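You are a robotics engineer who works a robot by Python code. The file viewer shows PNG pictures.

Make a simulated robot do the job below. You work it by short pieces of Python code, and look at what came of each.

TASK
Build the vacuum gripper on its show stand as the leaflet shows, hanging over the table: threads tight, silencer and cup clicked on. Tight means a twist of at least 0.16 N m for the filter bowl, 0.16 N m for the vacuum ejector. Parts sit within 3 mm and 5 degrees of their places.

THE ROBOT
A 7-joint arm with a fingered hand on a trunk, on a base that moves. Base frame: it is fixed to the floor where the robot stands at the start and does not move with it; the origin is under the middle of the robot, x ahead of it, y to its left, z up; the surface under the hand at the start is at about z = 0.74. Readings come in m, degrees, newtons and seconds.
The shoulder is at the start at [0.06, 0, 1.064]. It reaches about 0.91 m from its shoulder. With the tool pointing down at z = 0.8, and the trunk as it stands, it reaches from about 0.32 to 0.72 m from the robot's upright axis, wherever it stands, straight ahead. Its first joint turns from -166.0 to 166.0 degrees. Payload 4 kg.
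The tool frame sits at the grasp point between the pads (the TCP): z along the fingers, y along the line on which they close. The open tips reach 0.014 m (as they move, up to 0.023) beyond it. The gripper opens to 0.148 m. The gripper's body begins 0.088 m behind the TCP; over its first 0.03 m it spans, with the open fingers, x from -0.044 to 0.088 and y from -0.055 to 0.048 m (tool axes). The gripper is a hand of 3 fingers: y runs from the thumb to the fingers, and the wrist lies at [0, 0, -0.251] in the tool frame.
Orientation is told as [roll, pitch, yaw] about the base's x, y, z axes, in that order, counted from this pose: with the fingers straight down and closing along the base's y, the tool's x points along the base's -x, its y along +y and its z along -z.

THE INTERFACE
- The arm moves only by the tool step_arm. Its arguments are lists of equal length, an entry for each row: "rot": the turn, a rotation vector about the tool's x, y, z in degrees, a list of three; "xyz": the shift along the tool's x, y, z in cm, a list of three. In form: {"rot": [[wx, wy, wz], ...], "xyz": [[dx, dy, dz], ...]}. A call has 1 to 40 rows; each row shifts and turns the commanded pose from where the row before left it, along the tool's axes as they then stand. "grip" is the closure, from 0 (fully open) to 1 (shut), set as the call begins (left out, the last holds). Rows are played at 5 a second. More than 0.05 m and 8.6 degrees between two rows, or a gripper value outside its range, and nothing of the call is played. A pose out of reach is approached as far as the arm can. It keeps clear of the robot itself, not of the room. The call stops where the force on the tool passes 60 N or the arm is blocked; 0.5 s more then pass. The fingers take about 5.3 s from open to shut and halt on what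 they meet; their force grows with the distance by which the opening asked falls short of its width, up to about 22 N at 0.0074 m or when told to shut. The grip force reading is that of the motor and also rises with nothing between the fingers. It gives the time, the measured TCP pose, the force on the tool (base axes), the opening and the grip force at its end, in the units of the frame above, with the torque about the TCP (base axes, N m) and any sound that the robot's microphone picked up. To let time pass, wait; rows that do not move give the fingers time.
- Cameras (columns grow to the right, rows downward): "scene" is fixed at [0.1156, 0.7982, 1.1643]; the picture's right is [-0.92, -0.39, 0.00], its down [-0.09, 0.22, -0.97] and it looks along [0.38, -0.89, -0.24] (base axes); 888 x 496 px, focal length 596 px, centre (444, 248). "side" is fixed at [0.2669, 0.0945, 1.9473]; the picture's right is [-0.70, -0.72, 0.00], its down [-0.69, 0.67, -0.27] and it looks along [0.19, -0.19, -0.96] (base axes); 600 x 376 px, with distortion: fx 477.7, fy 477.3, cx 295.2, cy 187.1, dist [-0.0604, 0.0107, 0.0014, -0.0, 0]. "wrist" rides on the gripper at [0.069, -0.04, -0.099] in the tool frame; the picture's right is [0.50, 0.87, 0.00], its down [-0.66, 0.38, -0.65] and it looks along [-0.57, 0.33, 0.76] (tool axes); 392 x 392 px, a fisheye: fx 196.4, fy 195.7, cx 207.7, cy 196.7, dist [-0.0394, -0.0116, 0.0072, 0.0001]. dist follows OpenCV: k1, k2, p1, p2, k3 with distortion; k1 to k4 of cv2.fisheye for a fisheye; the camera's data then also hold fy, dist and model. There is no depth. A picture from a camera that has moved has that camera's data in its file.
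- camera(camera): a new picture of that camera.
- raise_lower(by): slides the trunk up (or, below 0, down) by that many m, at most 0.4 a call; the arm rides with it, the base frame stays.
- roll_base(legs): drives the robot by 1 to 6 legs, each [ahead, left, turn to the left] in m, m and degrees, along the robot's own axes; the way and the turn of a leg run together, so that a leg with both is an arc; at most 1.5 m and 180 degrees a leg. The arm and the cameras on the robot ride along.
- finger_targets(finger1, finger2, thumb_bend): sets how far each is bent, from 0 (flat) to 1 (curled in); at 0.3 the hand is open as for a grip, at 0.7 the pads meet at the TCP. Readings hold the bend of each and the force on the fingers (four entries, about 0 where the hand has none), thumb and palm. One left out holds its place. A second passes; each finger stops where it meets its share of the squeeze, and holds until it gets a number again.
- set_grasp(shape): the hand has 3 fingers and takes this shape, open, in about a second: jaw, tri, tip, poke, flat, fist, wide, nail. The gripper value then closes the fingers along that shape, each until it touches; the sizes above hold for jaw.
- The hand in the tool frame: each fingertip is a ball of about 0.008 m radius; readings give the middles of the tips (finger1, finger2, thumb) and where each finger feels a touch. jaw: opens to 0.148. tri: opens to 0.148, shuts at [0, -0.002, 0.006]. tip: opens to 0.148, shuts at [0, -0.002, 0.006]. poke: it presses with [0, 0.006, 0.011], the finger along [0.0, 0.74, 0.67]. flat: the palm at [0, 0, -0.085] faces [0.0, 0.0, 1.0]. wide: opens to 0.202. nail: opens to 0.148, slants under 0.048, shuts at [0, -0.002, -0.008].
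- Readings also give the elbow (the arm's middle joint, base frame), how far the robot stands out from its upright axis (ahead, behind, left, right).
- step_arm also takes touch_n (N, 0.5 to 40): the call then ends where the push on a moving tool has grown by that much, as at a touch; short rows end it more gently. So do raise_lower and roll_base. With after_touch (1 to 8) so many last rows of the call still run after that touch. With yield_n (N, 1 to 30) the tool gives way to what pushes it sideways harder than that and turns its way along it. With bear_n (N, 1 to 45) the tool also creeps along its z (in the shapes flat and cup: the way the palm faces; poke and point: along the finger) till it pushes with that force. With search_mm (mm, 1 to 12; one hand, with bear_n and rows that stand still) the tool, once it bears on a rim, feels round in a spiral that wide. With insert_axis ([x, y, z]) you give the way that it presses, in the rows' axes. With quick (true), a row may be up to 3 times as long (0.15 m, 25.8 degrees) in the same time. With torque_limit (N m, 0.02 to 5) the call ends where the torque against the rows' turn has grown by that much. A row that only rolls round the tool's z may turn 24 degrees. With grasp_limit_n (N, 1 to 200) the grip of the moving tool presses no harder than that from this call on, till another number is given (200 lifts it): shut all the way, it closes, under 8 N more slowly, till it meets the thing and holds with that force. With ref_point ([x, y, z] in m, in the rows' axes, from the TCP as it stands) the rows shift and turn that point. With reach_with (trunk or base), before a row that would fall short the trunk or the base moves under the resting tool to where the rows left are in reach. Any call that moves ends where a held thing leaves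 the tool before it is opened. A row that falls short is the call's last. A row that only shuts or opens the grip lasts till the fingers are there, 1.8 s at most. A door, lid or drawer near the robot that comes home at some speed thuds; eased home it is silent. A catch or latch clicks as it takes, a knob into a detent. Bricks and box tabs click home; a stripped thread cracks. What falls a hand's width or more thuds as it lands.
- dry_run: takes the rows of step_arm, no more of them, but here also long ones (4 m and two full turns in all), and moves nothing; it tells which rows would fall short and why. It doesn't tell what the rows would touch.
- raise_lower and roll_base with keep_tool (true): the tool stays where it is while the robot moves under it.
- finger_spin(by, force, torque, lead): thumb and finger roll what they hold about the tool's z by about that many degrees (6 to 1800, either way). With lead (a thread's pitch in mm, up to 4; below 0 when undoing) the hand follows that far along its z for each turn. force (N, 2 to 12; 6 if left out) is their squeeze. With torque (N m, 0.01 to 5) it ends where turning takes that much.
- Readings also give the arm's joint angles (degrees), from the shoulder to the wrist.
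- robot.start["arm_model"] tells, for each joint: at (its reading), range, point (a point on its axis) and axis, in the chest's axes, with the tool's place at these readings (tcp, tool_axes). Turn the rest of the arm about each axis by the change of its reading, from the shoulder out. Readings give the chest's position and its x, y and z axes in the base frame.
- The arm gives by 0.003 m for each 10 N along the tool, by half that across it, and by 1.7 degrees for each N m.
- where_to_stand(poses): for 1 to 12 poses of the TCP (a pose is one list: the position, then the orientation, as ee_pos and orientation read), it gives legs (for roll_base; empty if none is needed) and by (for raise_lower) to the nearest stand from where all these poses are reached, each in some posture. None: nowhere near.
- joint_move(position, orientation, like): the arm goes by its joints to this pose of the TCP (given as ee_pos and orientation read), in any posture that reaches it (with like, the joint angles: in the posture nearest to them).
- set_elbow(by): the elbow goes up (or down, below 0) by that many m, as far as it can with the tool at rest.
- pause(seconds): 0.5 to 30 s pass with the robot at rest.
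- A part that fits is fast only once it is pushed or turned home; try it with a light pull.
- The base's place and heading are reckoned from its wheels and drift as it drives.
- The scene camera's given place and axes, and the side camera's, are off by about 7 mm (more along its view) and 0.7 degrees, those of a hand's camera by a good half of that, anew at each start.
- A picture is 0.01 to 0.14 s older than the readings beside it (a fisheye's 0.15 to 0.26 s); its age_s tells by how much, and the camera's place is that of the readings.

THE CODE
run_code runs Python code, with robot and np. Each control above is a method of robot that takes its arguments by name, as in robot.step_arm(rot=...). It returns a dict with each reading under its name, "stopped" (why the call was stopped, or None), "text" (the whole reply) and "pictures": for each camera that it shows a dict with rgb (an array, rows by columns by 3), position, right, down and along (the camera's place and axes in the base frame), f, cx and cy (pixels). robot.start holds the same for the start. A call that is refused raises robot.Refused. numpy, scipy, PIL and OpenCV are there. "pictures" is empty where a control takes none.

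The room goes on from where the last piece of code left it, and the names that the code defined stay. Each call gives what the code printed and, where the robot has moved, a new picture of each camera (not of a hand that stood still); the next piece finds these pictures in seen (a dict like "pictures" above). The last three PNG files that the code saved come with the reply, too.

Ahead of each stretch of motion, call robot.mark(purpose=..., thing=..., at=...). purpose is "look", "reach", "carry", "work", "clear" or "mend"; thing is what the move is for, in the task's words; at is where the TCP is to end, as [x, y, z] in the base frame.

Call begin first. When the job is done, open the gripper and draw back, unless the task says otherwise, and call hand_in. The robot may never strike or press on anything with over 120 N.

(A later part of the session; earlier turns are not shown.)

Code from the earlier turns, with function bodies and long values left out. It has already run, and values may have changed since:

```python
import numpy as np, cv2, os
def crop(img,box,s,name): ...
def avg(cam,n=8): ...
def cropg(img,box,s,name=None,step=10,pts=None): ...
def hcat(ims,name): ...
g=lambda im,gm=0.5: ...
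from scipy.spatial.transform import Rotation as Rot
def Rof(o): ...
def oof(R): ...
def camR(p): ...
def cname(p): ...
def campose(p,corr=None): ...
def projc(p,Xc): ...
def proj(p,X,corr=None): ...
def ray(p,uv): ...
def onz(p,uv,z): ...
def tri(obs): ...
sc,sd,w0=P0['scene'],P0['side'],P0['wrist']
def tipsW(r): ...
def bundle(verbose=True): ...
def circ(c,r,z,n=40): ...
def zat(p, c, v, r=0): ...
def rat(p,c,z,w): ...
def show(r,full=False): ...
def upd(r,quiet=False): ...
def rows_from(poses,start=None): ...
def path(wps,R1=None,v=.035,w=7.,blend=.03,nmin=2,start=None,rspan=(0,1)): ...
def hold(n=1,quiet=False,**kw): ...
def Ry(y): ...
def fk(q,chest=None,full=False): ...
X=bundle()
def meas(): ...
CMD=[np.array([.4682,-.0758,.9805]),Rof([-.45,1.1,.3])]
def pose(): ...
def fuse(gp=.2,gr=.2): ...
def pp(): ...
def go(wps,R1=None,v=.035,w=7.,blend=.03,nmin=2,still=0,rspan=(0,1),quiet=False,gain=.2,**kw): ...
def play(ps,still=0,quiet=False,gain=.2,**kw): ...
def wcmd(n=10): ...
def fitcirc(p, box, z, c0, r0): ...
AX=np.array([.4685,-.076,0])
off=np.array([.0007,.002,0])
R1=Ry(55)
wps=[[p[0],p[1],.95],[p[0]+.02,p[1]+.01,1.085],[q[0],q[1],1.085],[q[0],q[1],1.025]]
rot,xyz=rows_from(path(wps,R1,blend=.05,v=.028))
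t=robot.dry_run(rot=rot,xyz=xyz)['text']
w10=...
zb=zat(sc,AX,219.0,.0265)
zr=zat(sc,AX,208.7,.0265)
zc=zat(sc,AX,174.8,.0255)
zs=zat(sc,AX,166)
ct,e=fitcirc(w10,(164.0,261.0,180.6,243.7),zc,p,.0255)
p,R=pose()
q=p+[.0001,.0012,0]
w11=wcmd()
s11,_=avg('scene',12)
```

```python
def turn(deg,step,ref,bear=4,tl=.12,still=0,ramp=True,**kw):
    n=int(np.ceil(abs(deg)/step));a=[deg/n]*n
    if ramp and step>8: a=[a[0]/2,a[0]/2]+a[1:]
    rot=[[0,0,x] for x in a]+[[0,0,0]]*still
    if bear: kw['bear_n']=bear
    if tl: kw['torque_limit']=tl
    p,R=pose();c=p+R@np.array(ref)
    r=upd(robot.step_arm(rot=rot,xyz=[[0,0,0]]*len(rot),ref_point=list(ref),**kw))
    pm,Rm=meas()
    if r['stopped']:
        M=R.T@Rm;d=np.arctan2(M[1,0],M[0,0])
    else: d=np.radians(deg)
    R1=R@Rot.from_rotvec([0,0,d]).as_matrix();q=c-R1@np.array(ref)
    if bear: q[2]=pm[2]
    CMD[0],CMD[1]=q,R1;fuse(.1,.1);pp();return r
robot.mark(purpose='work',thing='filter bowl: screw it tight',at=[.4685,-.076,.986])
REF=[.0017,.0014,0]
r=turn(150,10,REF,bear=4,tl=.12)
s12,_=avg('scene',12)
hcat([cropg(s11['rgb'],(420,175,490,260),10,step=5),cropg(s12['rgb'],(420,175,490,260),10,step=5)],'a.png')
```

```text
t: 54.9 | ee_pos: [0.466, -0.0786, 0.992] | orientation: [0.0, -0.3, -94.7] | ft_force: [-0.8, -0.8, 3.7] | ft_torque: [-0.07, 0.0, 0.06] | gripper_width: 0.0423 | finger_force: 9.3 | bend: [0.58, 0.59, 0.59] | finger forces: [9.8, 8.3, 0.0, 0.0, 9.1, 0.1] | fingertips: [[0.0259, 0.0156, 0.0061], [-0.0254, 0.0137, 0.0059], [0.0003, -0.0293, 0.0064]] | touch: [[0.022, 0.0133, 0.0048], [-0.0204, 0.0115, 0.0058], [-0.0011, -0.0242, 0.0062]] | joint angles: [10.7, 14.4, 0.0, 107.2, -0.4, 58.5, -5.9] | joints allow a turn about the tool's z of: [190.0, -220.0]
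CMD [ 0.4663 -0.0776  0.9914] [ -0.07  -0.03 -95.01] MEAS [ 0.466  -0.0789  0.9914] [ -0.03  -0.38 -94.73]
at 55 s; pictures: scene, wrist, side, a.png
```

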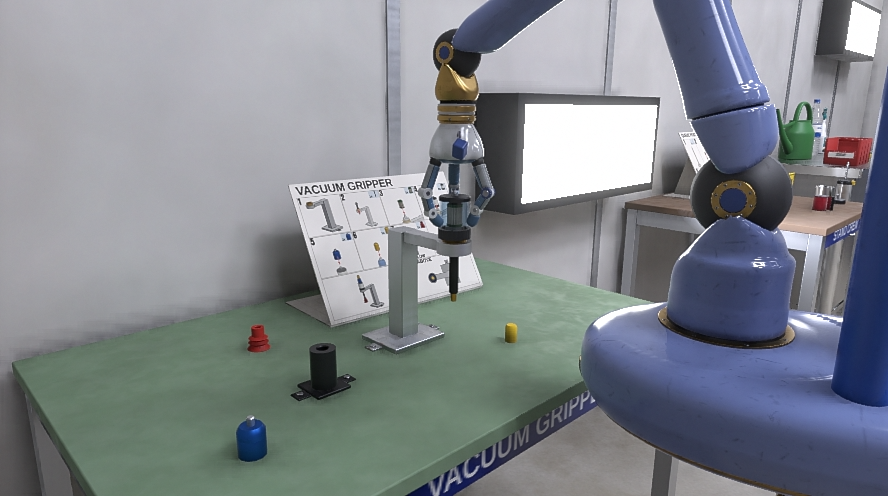

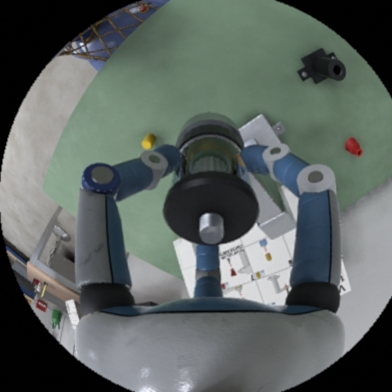

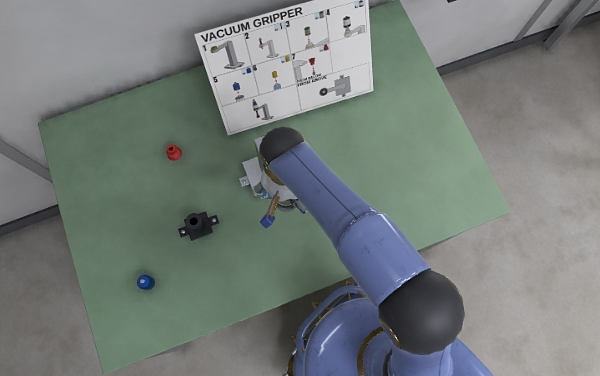

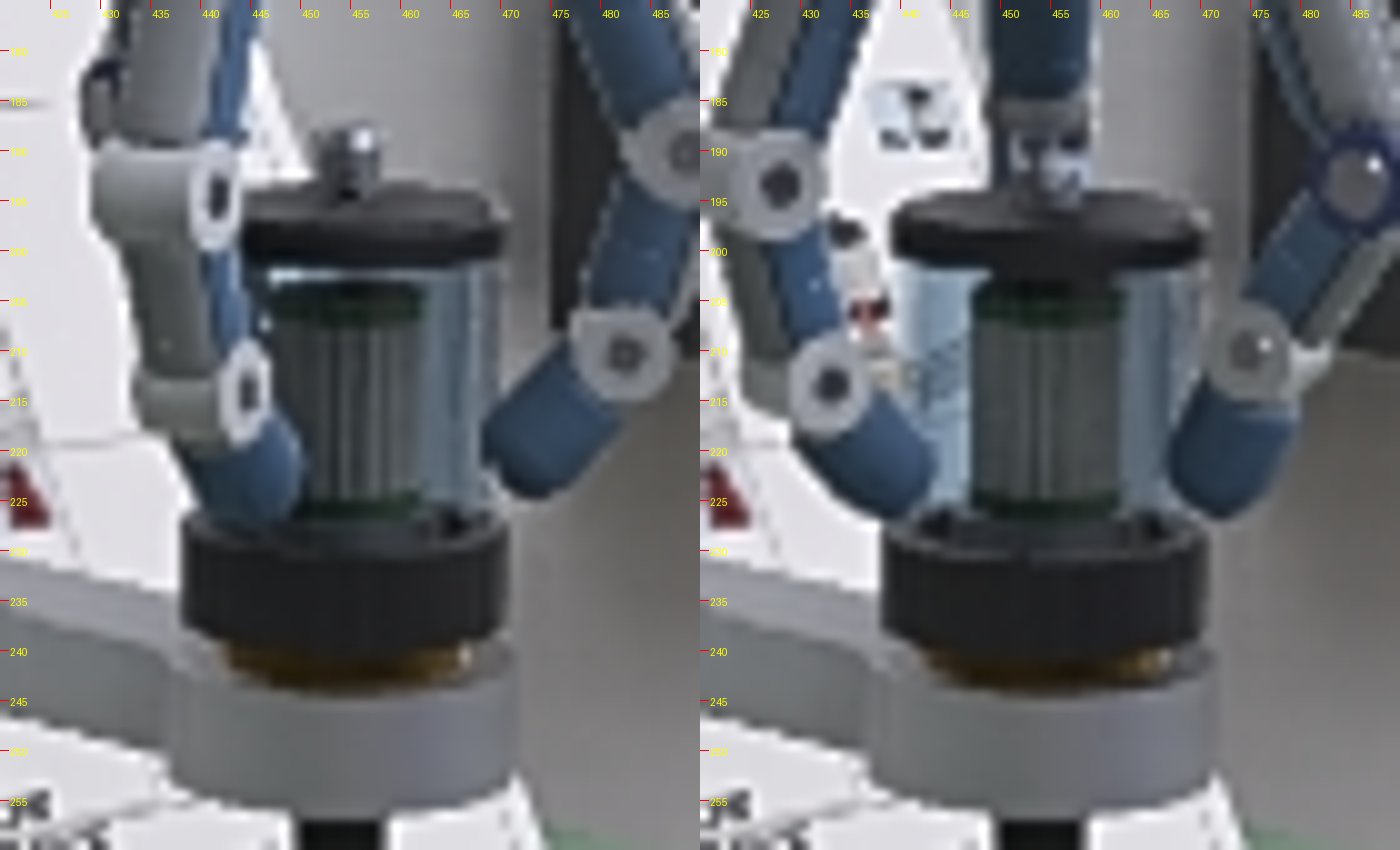

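```python
robot.mark(purpose='work',thing='filter bowl: screw it tight',at=[.4685,-.076,.986])
r=turn(170,12,REF,bear=4,tl=.12,still=0)
s13,_=avg('scene',12)
def edge(s,cols,r0,r1,ch=None):
    a=s['rgb'][r0:r1,cols[0]:cols[1]].mean(1);a=a.mean(1) if ch is None else a@np.array(ch)
    d=np.diff(a);i=np.argmax(np.abs(d));lo,hi=max(i-1,0),min(i+2,len(d));w=np.clip(d[lo:hi]*np.sign(d[i]),0,None)
    return r0+1+np.sum(w*np.arange(lo,hi))/w.sum()
for s in (s11,s12,s13): print(edge(s,(450,459),236,243,[1,0,-1]),edge(s,(463,467),198,208))
hcat([cropg(s12['rgb'],(420,175,490,260),10,step=5),cropg(s13['rgb'],(420,175,490,260),10,step=5)],'a.png')
```

```text
t: 58.5 | ee_pos: [0.469, -0.0767, 0.9892] | orientation: [0.2, 0.2, 95.1] | ft_force: [-2.6, -2.5, 3.1] | ft_torque: [-0.02, 0.02, 0.06] | gripper_width: 0.0423 | finger_force: 8.5 | bend: [0.57, 0.59, 0.59] | finger forces: [10.6, 8.2, 0.1, 0.1, 7.4, 0.0] | fingertips: [[0.0273, 0.0174, 0.006], [-0.0235, 0.0163, 0.0052], [-0.0004, -0.0279, 0.0055]] | touch: [[0.0229, 0.0148, 0.0062], [-0.0193, 0.0132, 0.0055], [-0.0011, -0.0217, 0.0061]] | joint angles: [-10.9, 16.1, -24.9, 106.6, 7.6, 59.0, 157.9] | joints allow a turn about the tool's z of: [60.0, -360.0]
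CMD [ 0.469  -0.0744  0.9898] [ 0.08  0.03 94.99] MEAS [ 0.4685 -0.0755  0.9898] [ 0.15  0.14 95.03]
240.84956896551725 201.74901525098474
240.92594196621914 202.08244153785176
241.56410256410257 201.0
at 58 s; pictures: scene, wrist, side, a.png
```

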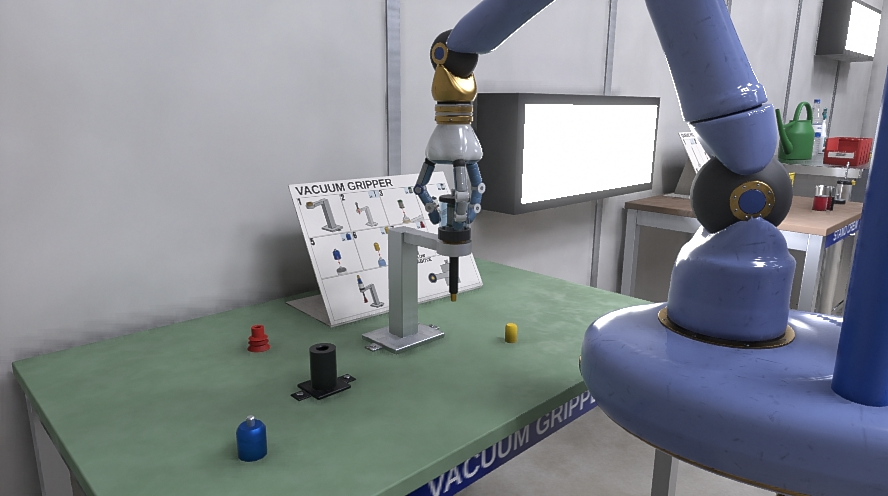

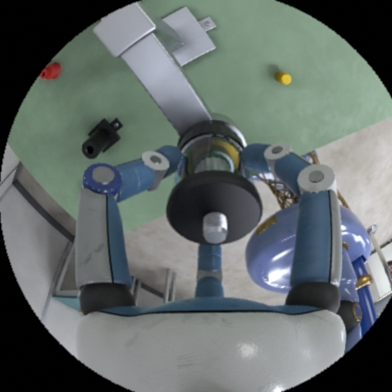

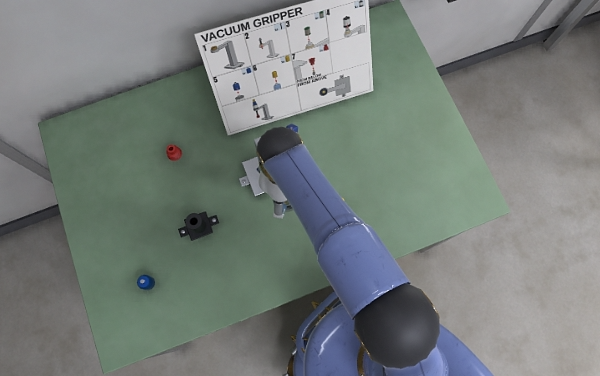

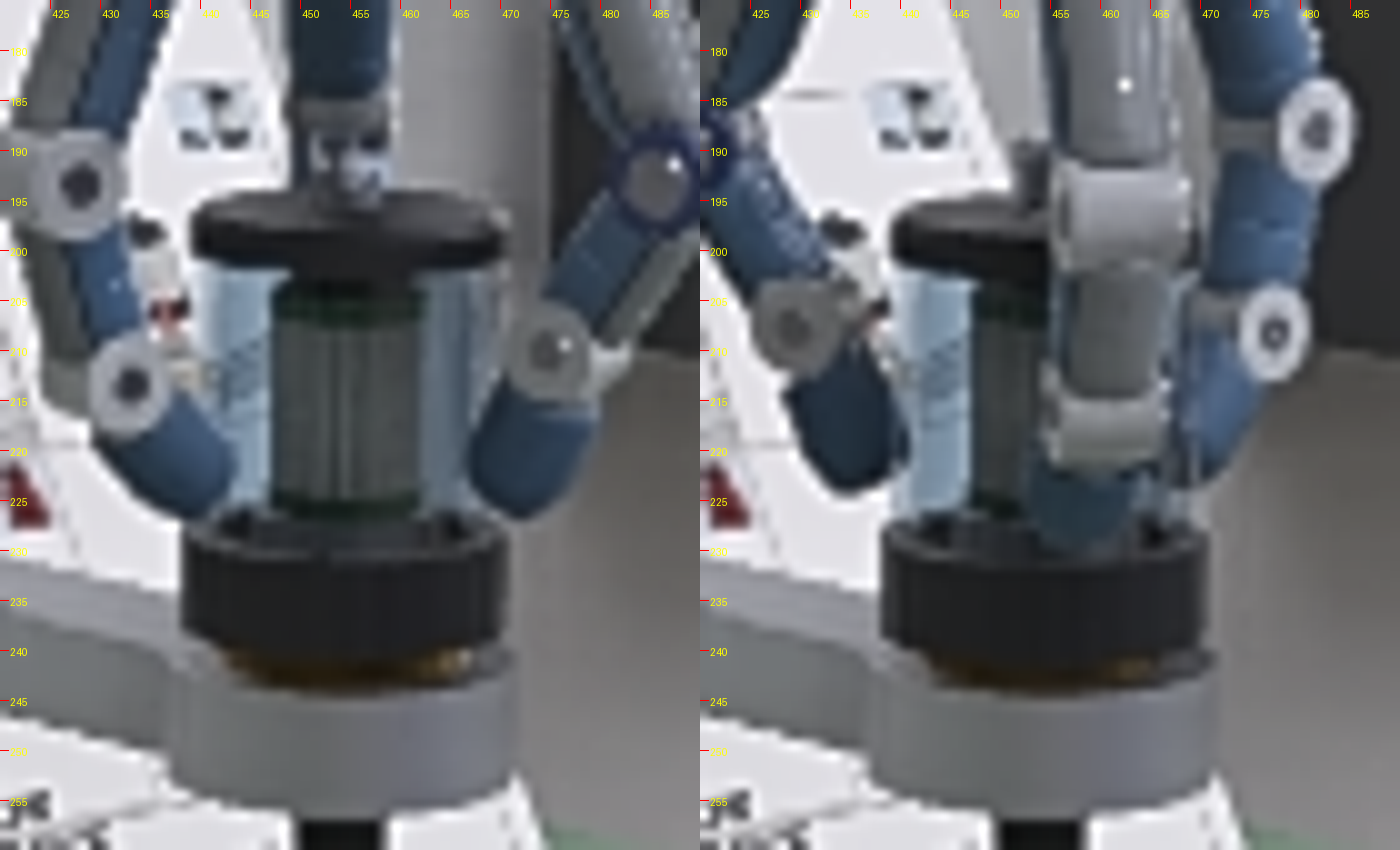

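```python
def rewind(deg,ref,gopen,shift=(0,0,0),lim=9):
    hold(1,grip=gopen,quiet=True)
    pm,Rm=meas();CMD[0][2]=.5*(CMD[0][2]-.001)+.5*pm[2]
    p,R=pose();c=p+R@np.array(ref)+np.array(shift)
    n=int(np.ceil((deg-16)/23));a=[8]+[(deg-16)/n]*n+[8]
    R1=R@Rot.from_rotvec([0,0,-np.radians(deg)]).as_matrix();q=c-R1@np.array(ref)
    xyz=[(R.T@(q-p)*100).tolist()]+[[0,0,0]]*(len(a)-1)
    r=upd(robot.step_arm(rot=[[0,0,-x] for x in a],xyz=xyz),True)
    if r['stopped']: show(r);raise RuntimeError('stopped')
    CMD[0],CMD[1]=q,R1;fuse(.05,.1)
    r=hold(1,grip=1.0,grasp_limit_n=lim);pp();return r
robot.mark(purpose='work',thing='filter bowl: screw it tight',at=[.468,-.0765,.986])
rewind(330,REF,.59,(-.0007,-.0006,.002),lim=8)
r=turn(330,12,REF,bear=3,tl=.12)
s14,_=avg('scene',12)
print(edge(s14,(450,459),236,244,[1,0,-1]))
hcat([cropg(s13['rgb'],(420,175,490,260),10,step=5),cropg(s14['rgb'],(420,175,490,260),10,step=5)],'a.png')
```

```text
t: 65.8 | ee_pos: [0.4695, -0.0754, 0.9902] | orientation: [0.0, 0.4, 65.0] | ft_force: [1.2, -2.0, 0.7] | mean force: [0.69, -0.45, 0.05] | ft_torque: [-0.02, -0.07, 0.0] | gripper_width: 0.0406 | finger_force: 8.5 | bend: [0.57, 0.59, 0.6] | finger forces: [7.4, 6.2, 0.0, 0.0, 9.6, 0.1] | fingertips: [[0.0286, 0.0171, 0.0064], [-0.0243, 0.0133, 0.0064], [-0.0002, -0.0287, 0.0074]] | touch: [[0.0241, 0.0142, 0.0057], [-0.0195, 0.012, 0.0059], [-0.0007, -0.0221, 0.0067]] | joint angles: [29.2, 15.9, 22.1, 106.5, -7.2, 59.0, -159.1] | joints allow a turn about the tool's z of: [360.0, -60.0]
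CMD [ 0.4691 -0.0758  0.9912] [ 0.07  0.08 65.02] MEAS [ 0.469  -0.0754  0.9899] [ 0.04  0.28 64.93]
t: 72.0 | ee_pos: [0.4682, -0.0744, 0.9862] | orientation: [-0.2, 0.0, 94.6] | ft_force: [2.4, 0.6, 4.1] | ft_torque: [0.04, -0.05, 0.05] | gripper_width: 0.0432 | finger_force: 7.8 | bend: [0.57, 0.59, 0.6] | finger forces: [7.9, 6.4, 0.0, 0.0, 10.6, 0.1] | fingertips: [[0.0292, 0.0161, 0.0047], [-0.0246, 0.0145, 0.0048], [-0.0006, -0.0268, 0.0056]] | touch: [[0.024, 0.013, 0.0057], [-0.0205, 0.0119, 0.005], [-0.0004, -0.0219, 0.0059]] | joint angles: [-12.3, 16.4, -26.8, 107.2, 8.6, 58.3, 157.3] | joints allow a turn about the tool's z of: [60.0, -360.0]
CMD [ 0.4683 -0.0749  0.9863] [ 0.07  0.02 94.98] MEAS [ 0.4683 -0.0741  0.9863] [-0.17 -0.06 94.64]
242.16404886561955
at 72 s; pictures: scene, wrist, side, a.png
```

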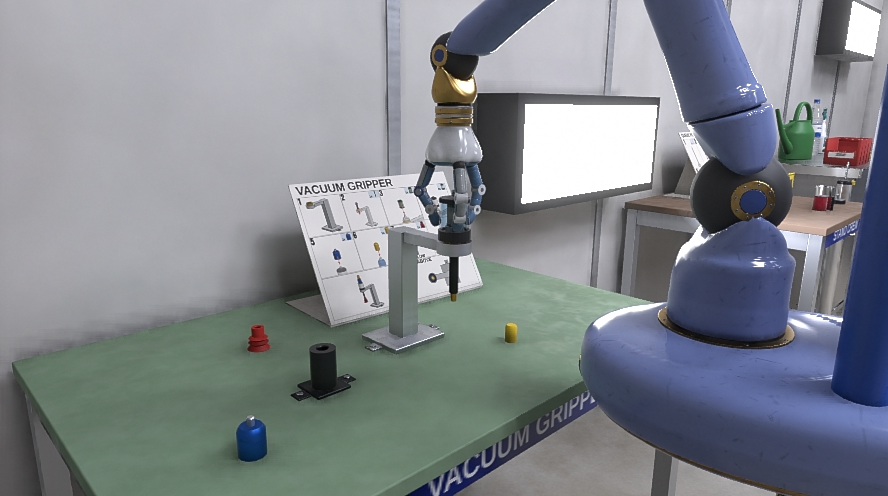

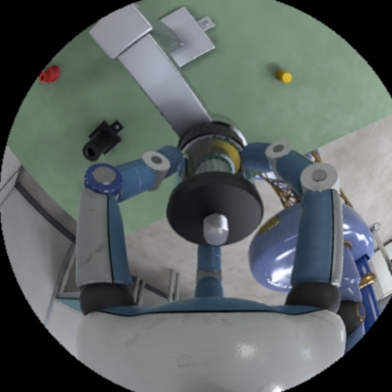

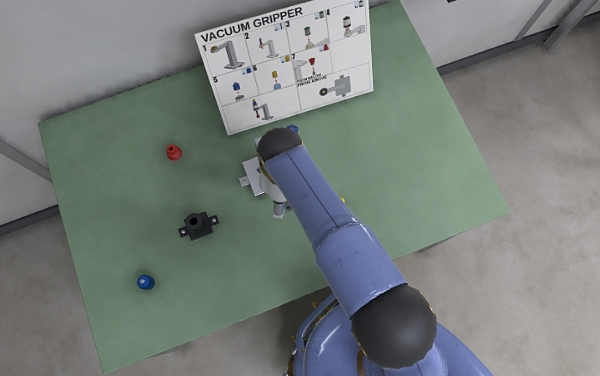

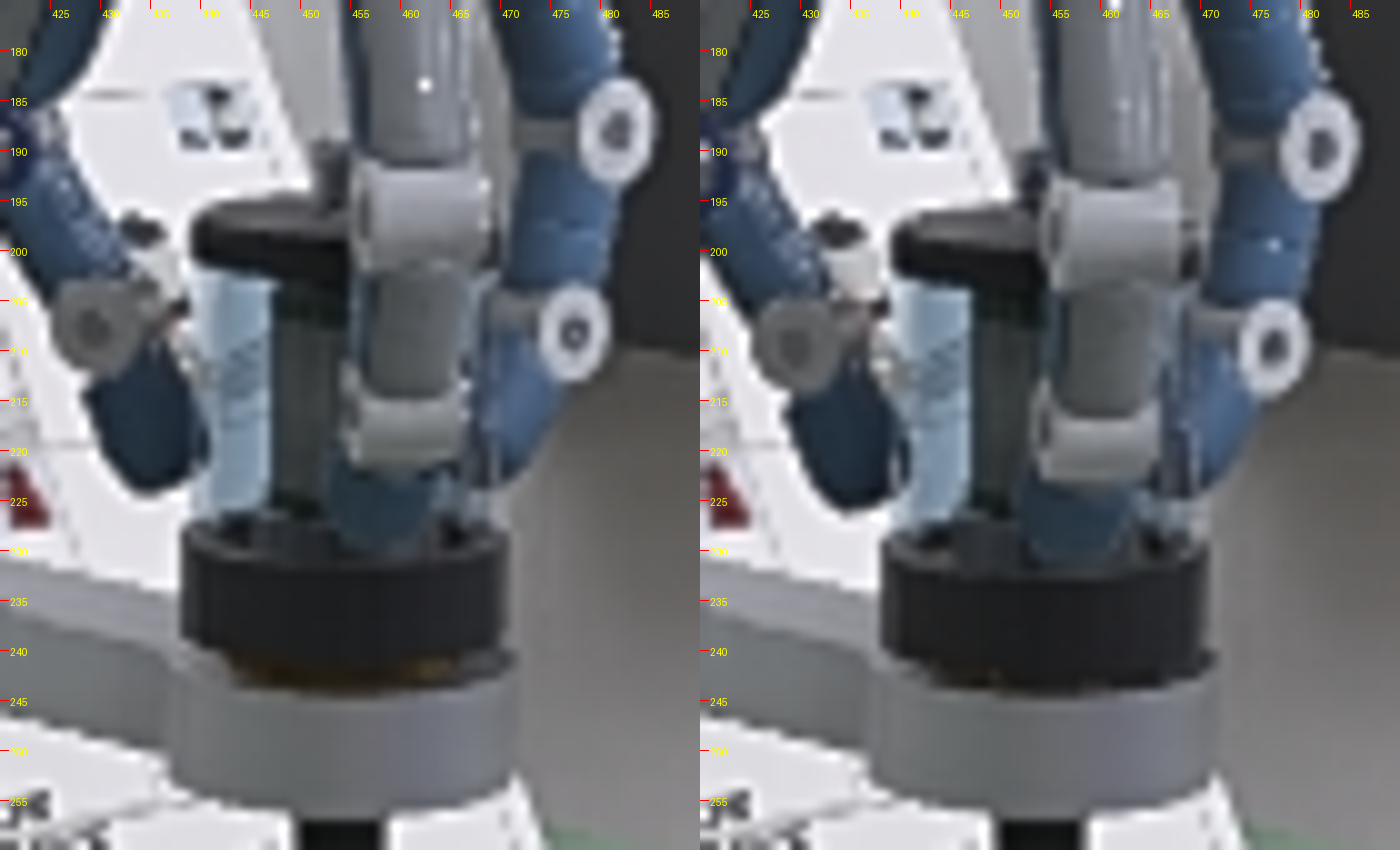

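```python
robot.mark(purpose='work',thing='filter bowl: screw it tight',at=[.468,-.0765,.986])
rewind(325,REF,.59,(.0006,0,.002),lim=8)
r=turn(320,8,REF,bear=3,tl=.14)
s15,_=avg('scene',12)
hcat([cropg(s14['rgb'],(420,175,490,260),10,step=5),cropg(s15['rgb'],(420,175,490,260),10,step=5)],'a.png')
```

```text
t: 79.0 | ee_pos: [0.4689, -0.076, 0.9898] | orientation: [0.1, 0.2, 59.7] | ft_force: [0.1, -0.4, 0.6] | mean force: [-0.37, -0.2, 0.26] | ft_torque: [0.01, -0.02, 0.02] | gripper_width: 0.0451 | finger_force: 7.7 | bend: [0.57, 0.59, 0.58] | finger forces: [7.1, 6.9, 0.0, 0.0, 6.0, 0.0] | fingertips: [[0.0274, 0.0167, 0.0059], [-0.0251, 0.0138, 0.0047], [0.0001, -0.0282, 0.0052]] | touch: [[0.023, 0.0134, 0.0053], [-0.02, 0.0122, 0.005], [0.0003, -0.0227, 0.0057]] | joint angles: [28.0, 15.9, 20.6, 106.7, -6.6, 58.7, -154.4] | joints allow a turn about the tool's z of: [340.0, -20.0]
CMD [ 0.4697 -0.0759  0.9879] [ 0.06  0.06 59.99] MEAS [ 0.4688 -0.0757  0.9886] [ 0.06  0.14 59.74]
t: 87.5 | ee_pos: [0.4677, -0.0758, 0.9861] | orientation: [0.1, 0.0, 99.9] | ft_force: [1.9, -1.1, 1.5] | ft_torque: [-0.03, -0.01, 0.04] | gripper_width: 0.0448 | finger_force: 7.9 | bend: [0.57, 0.59, 0.58] | finger forces: [8.3, 6.9, 0.0, 0.0, 6.3, 0.1] | fingertips: [[0.0273, 0.0167, 0.0062], [-0.025, 0.015, 0.0058], [0.0001, -0.0282, 0.0052]] | touch: [[0.0228, 0.0119, 0.0062], [-0.0202, 0.0122, 0.006], [0.0002, -0.023, 0.0046]] | joint angles: [-12.5, 16.4, -27.0, 107.3, 8.6, 58.3, 151.9] | joints allow a turn about the tool's z of: [20.0, -340.0]
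CMD [ 0.4686 -0.0748  0.9861] [ 0.08  0.01 99.98] MEAS [ 0.4677 -0.075   0.9861] [ 0.1  -0.03 99.94]
at 87 s; pictures: scene, wrist, side, a.png
```

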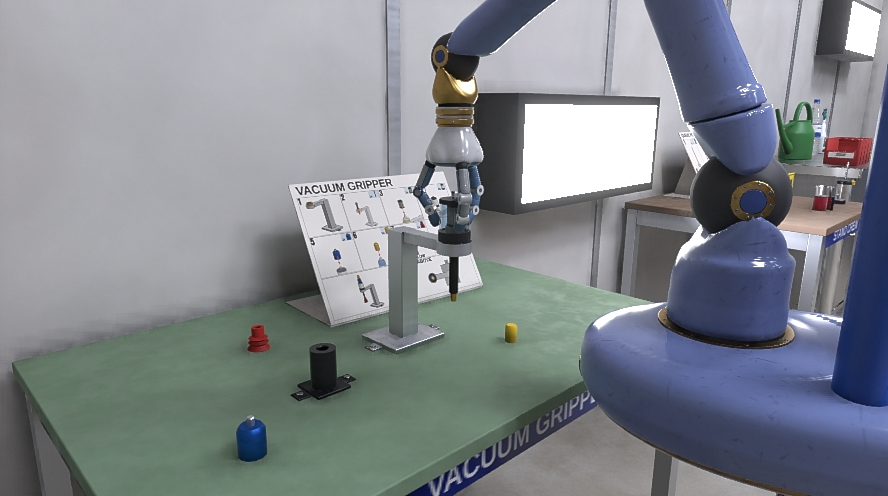

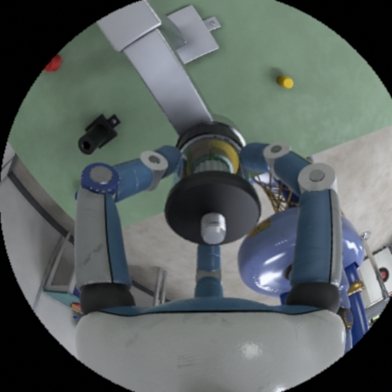

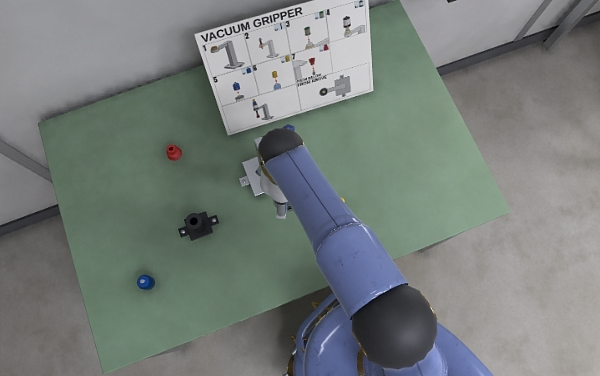

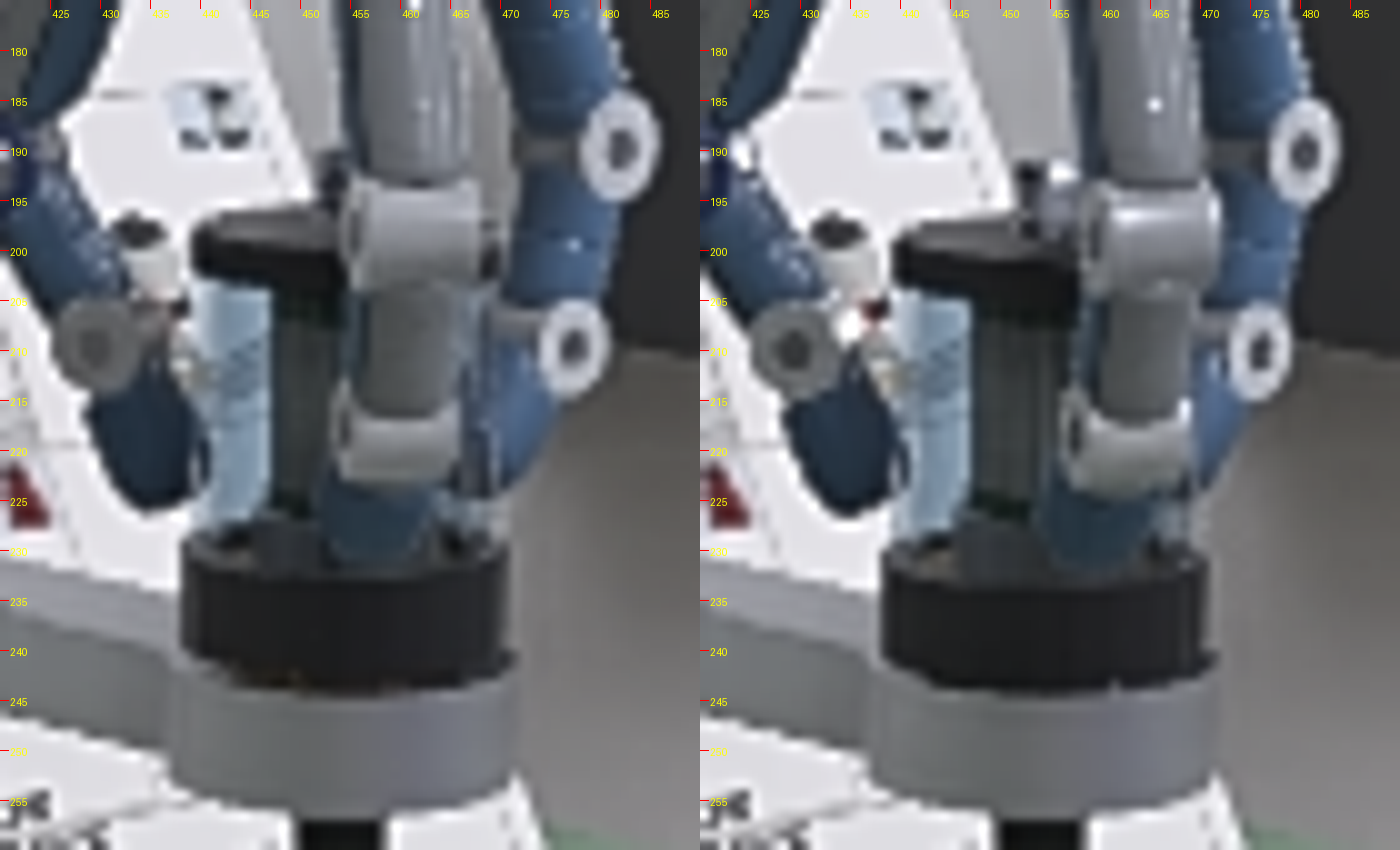

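```python
robot.mark(purpose='work',thing='filter bowl: screw it tight',at=[.468,-.0765,.986])
rewind(320,REF,.59,(.0004,-.0002,.002),lim=8)
r=turn(320,8,REF,bear=3,tl=.14)
s16,_=avg('scene',12)
hcat([cropg(s15['rgb'],(420,175,490,260),10,step=5),cropg(s16['rgb'],(420,175,490,260),10,step=5)],'a.png')
```

```text
t: 93.7 | ee_pos: [0.4709, -0.0758, 0.9884] | orientation: [0.1, 0.2, 59.8] | ft_force: [0.0, 1.1, 1.0] | mean force: [0.12, 0.08, 0.02] | ft_torque: [-0.01, 0.01, 0.04] | gripper_width: 0.0436 | finger_force: 7.8 | bend: [0.56, 0.59, 0.59] | finger forces: [6.7, 6.7, 0.0, 0.0, 6.1, 0.0] | fingertips: [[0.0296, 0.016, 0.0063], [-0.0241, 0.0132, 0.0063], [-0.0011, -0.027, 0.0065]] | touch: [[0.0237, 0.0137, 0.0059], [-0.0201, 0.0133, 0.0061], [0.0004, -0.0219, 0.0062]] | joint angles: [27.5, 16.1, 20.1, 106.5, -6.6, 58.7, -154.6] | joints allow a turn about the tool's z of: [340.0, -20.0]
CMD [ 0.47   -0.0761  0.9874] [ 0.07  0.07 59.99] MEAS [ 0.4706 -0.0757  0.9883] [ 0.07  0.18 59.78]
t: 97.1 | ee_pos: [0.4671, -0.081, 0.9867] | orientation: [0.0, 0.0, -43.8] | ft_force: [-1.6, -0.2, 1.2] | ft_torque: [0.01, 0.05, 0.01] | gripper_width: 0.0434 | finger_force: 8.0 | bend: [0.56, 0.59, 0.59] | finger forces: [7.1, 6.4, 0.1, 0.0, 6.3, 0.0] | fingertips: [[0.0289, 0.0173, 0.0061], [-0.0241, 0.0132, 0.0063], [-0.0011, -0.027, 0.0065]] | touch: [[0.0235, 0.0148, 0.0059], [-0.0199, 0.0124, 0.007], [0.001, -0.0218, 0.0066]] | joint angles: [14.9, 15.0, 4.3, 107.1, -1.4, 58.1, -56.0] | joints allow a turn about the tool's z of: [240.0, -120.0] | stopped in row 15: the torque grew by the amount asked; the commanded pose is now the measured one
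CMD [ 0.4682 -0.0792  0.9864] [ -0.09   0.03 -43.9 ] MEAS [ 0.4676 -0.0807  0.9864] [ -0.09  -0.08 -43.9 ]
at 97 s; pictures: scene, wrist, side, a.png
```

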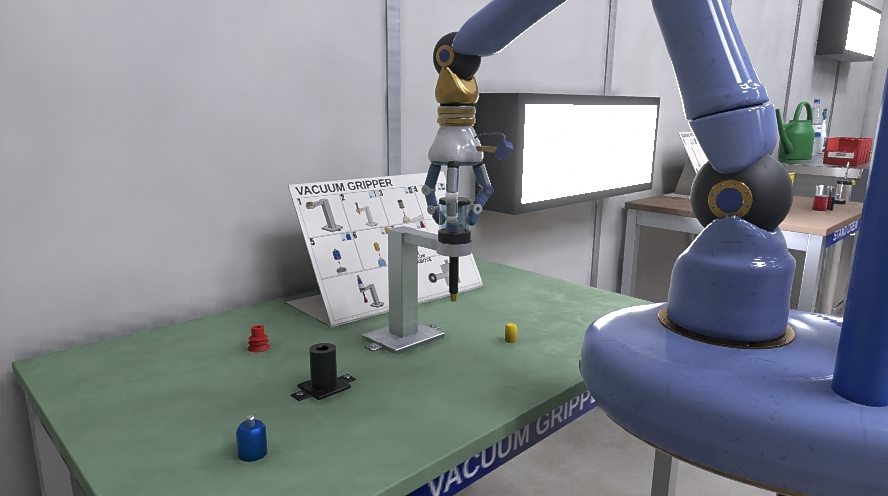

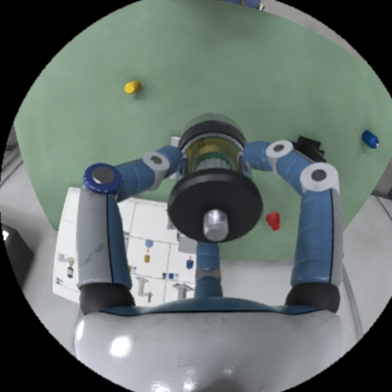

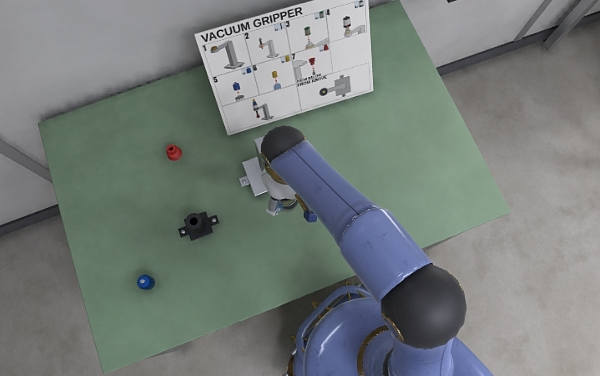

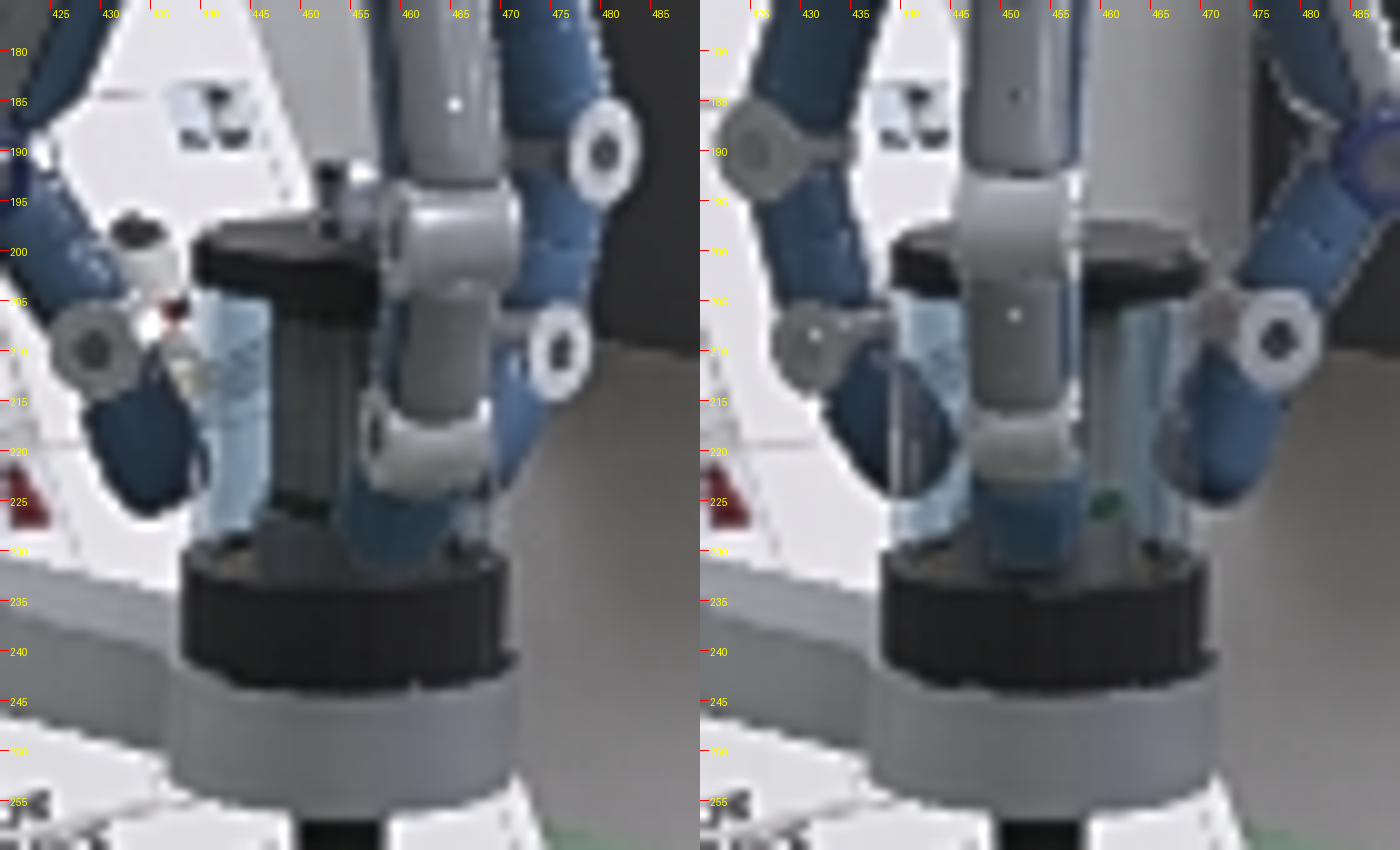

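```python
robot.mark(purpose='work',thing='filter bowl: screw it tight',at=[.468,-.079,.986])
r=turn(9,1.5,REF,bear=None,tl=.28,still=2)
```

```text
t: 100.0 | ee_pos: [0.4672, -0.0812, 0.9867] | orientation: [-0.3, -0.2, -52.5] | ft_force: [-2.7, -2.5, 0.7] | mean force: [-2.6, -2.46, 0.15] | ft_torque: [-0.01, 0.01, 0.3] | gripper_width: 0.0437 | finger_force: 7.2 | bend: [0.56, 0.59, 0.59] | finger forces: [8.2, 6.4, 0.0, 0.1, 8.6, 0.1] | fingertips: [[0.03, 0.0157, 0.0062], [-0.0233, 0.0134, 0.006], [0.0002, -0.0281, 0.0057]] | touch: [[0.025, 0.0139, 0.0061], [-0.0184, 0.013, 0.0071], [0.0016, -0.0226, 0.0061]] | joint angles: [13.7, 15.0, 3.1, 107.0, -1.2, 58.1, -47.6] | joints allow a turn about the tool's z of: [230.0, -130.0]
CMD [ 0.4678 -0.0795  0.9865] [ -0.11  -0.   -52.87] MEAS [ 0.4674 -0.0814  0.9871] [ -0.24  -0.17 -52.55]
at 100 s; pictures: scene, wrist, side
```

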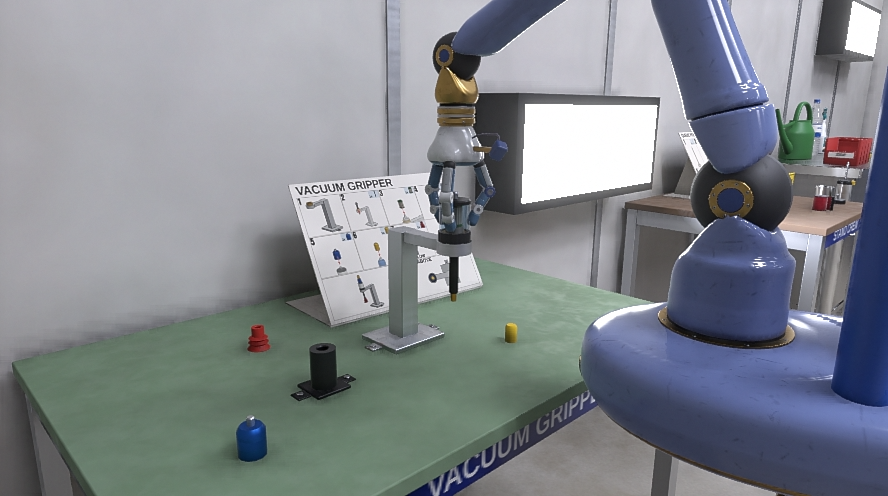

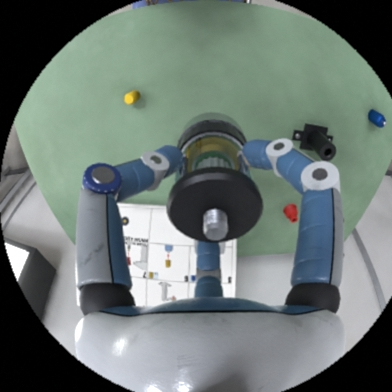

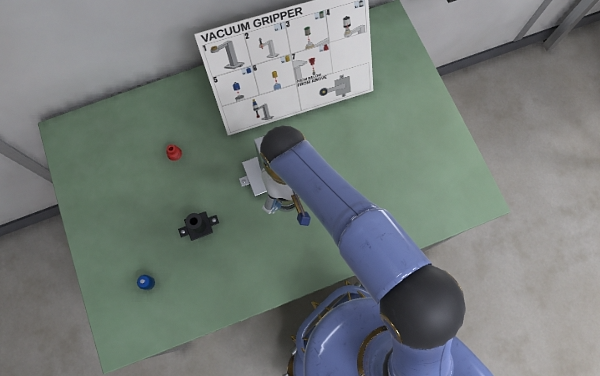

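```python
p,R=pose();E=X['ejtop']
robot.mark(purpose='clear',thing='filter bowl',at=p.tolist())
hold(1,grip=.52,quiet=True);fuse(.5,.5);p,R=pose()
robot.mark(purpose='reach',thing='vacuum ejector',at=[E[0],E[1],.766])
wps=[[p[0],p[1]+.001,1.11],[E[0]-.03,E[1]-.09,1.02],[E[0],E[1],.90],[E[0],E[1],.825]]
r=go(wps,Ry(5),blend=.05,v=.04,still=1,rspan=(.12,.9))
w17=wcmd();s17,_=avg('scene',12)
hcat([cropg(w17['rgb'],(170,105,245,185),10,step=5,pts=proj(w17,np.r_[circ(E,.0174,.772),circ(E,.0174,.74),circ(E,.0048,.7904,16)])),cropg(s17['rgb'],(425,180,485,260),10,step=5)],'a.png')
```

```text
t: 106.1 | ee_pos: [0.5908, 0.2865, 0.8243] | orientation: [-0.2, -0.1, 4.6] | ft_force: [0.4, 0.0, 0.0] | ft_torque: [0.03, 0.01, -0.02] | gripper_width: 0.0712 | finger_force: 0.2 | bend: [0.51, 0.51, 0.51] | finger forces: [0.0, 0.0, 0.1, 0.0, 0.1, 0.0] | fingertips: [[0.0381, 0.022, 0.0062], [-0.0382, 0.0219, 0.0063], [-0.0003, -0.0441, 0.0064]] | joint angles: [-19.5, 59.5, 17.8, 62.2, -17.8, 60.8, -56.9] | joints allow a turn about the tool's z of: [260.0, -130.0]
CMD [0.5896 0.2879 0.8249] [-0.04 -0.03  4.92] MEAS [0.5912 0.287  0.8245] [-0.21 -0.13  4.6 ]
at 106 s; pictures: scene, wrist, side, a.png
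```

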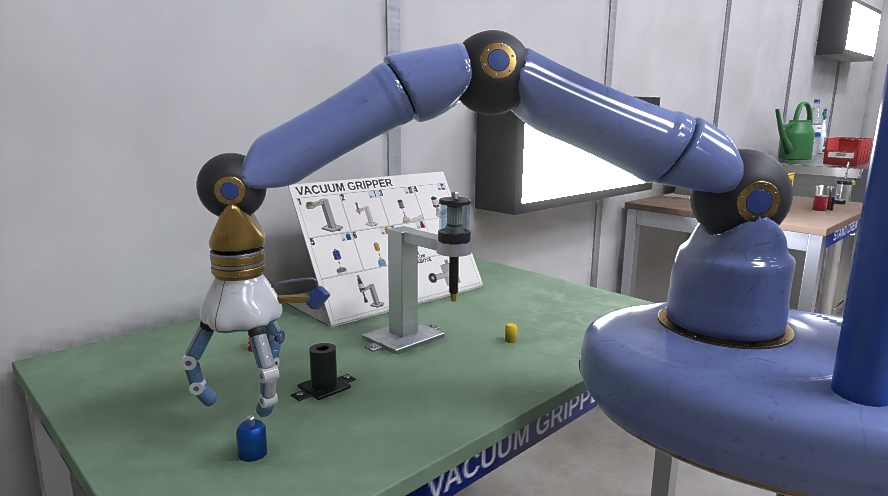

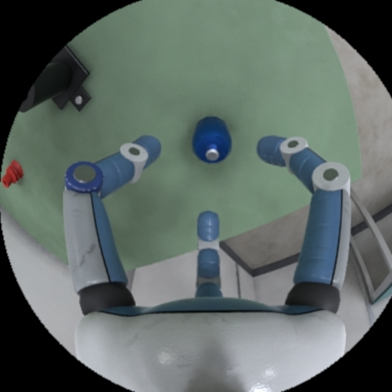

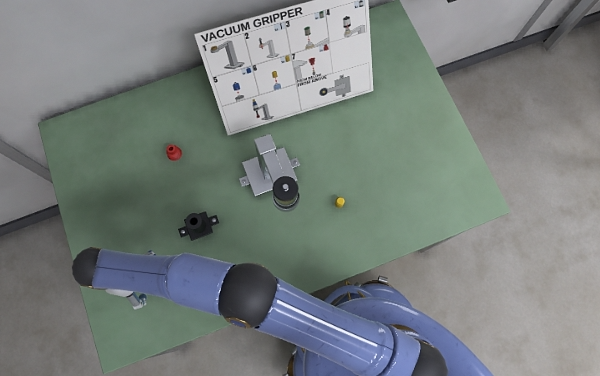

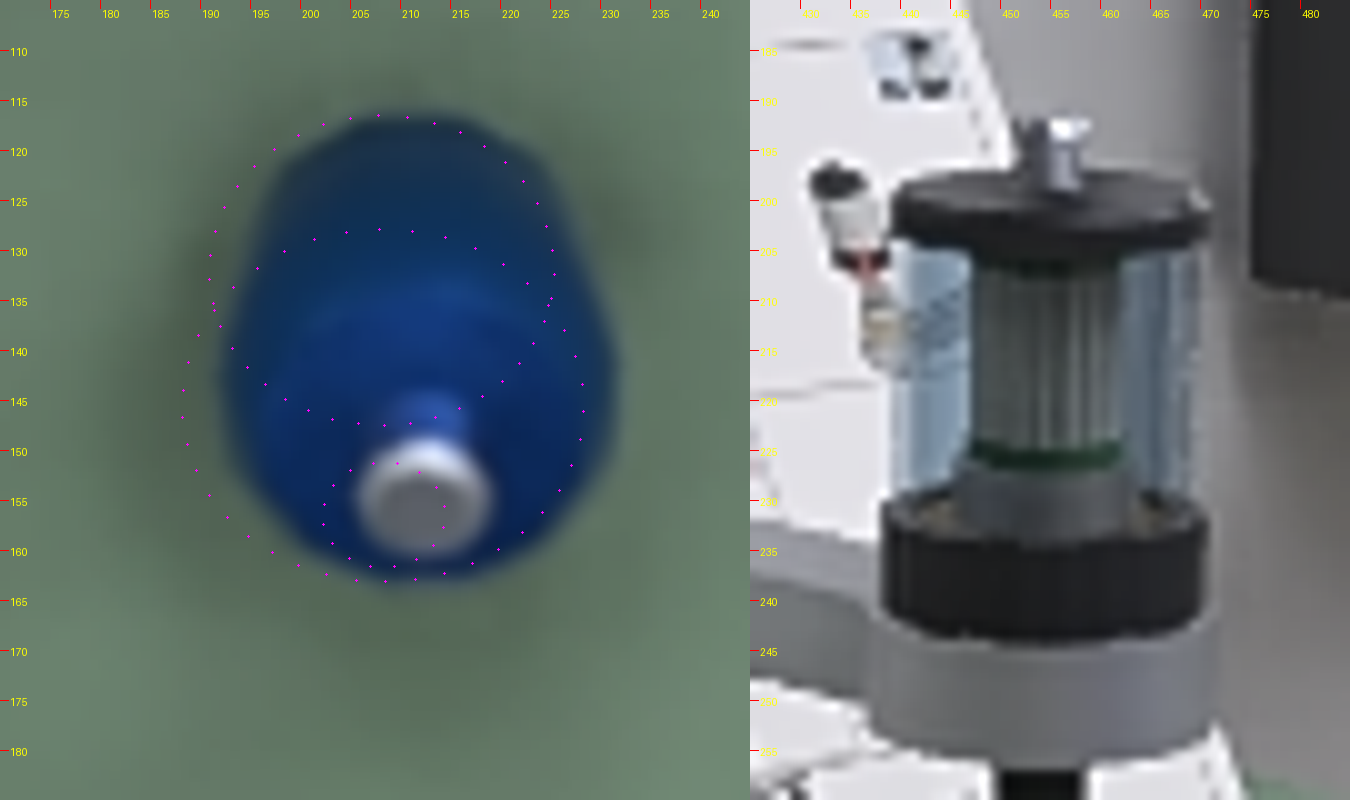

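```python
e1=onz(w17,(212.2,156.2),.7904);print(e1)
e2,e=fitcirc(w17,(191.8,231.9,None,163.0),.771,E,.017);print(e2)
E2=np.array([e1[0],e1[1],0])
hcat([cropg(g(w17['rgb']*1.8,.6),(180,108,245,172),12,step=5,pts=proj(w17,np.r_[circ(E2,.0174,.772),circ(E2,.0174,.74)])),cropg(g(s17['rgb']*1.5,.6),(228,410,275,468),14,step=5,pts=proj(sc,np.r_[circ(E,.0174,.772),circ(E,.0174,.76)]))],'a.png')
print('stud top',zat(sc,AX,192.3),'cap top',zat(sc,AX,199.4))
```

```text
[0.5872 0.2904 0.7904]
[0.5877 0.2909 0.0175]
stud top 1.0272902137843283 cap top 1.015780313744327
at 106 s; pictures: a.png
```

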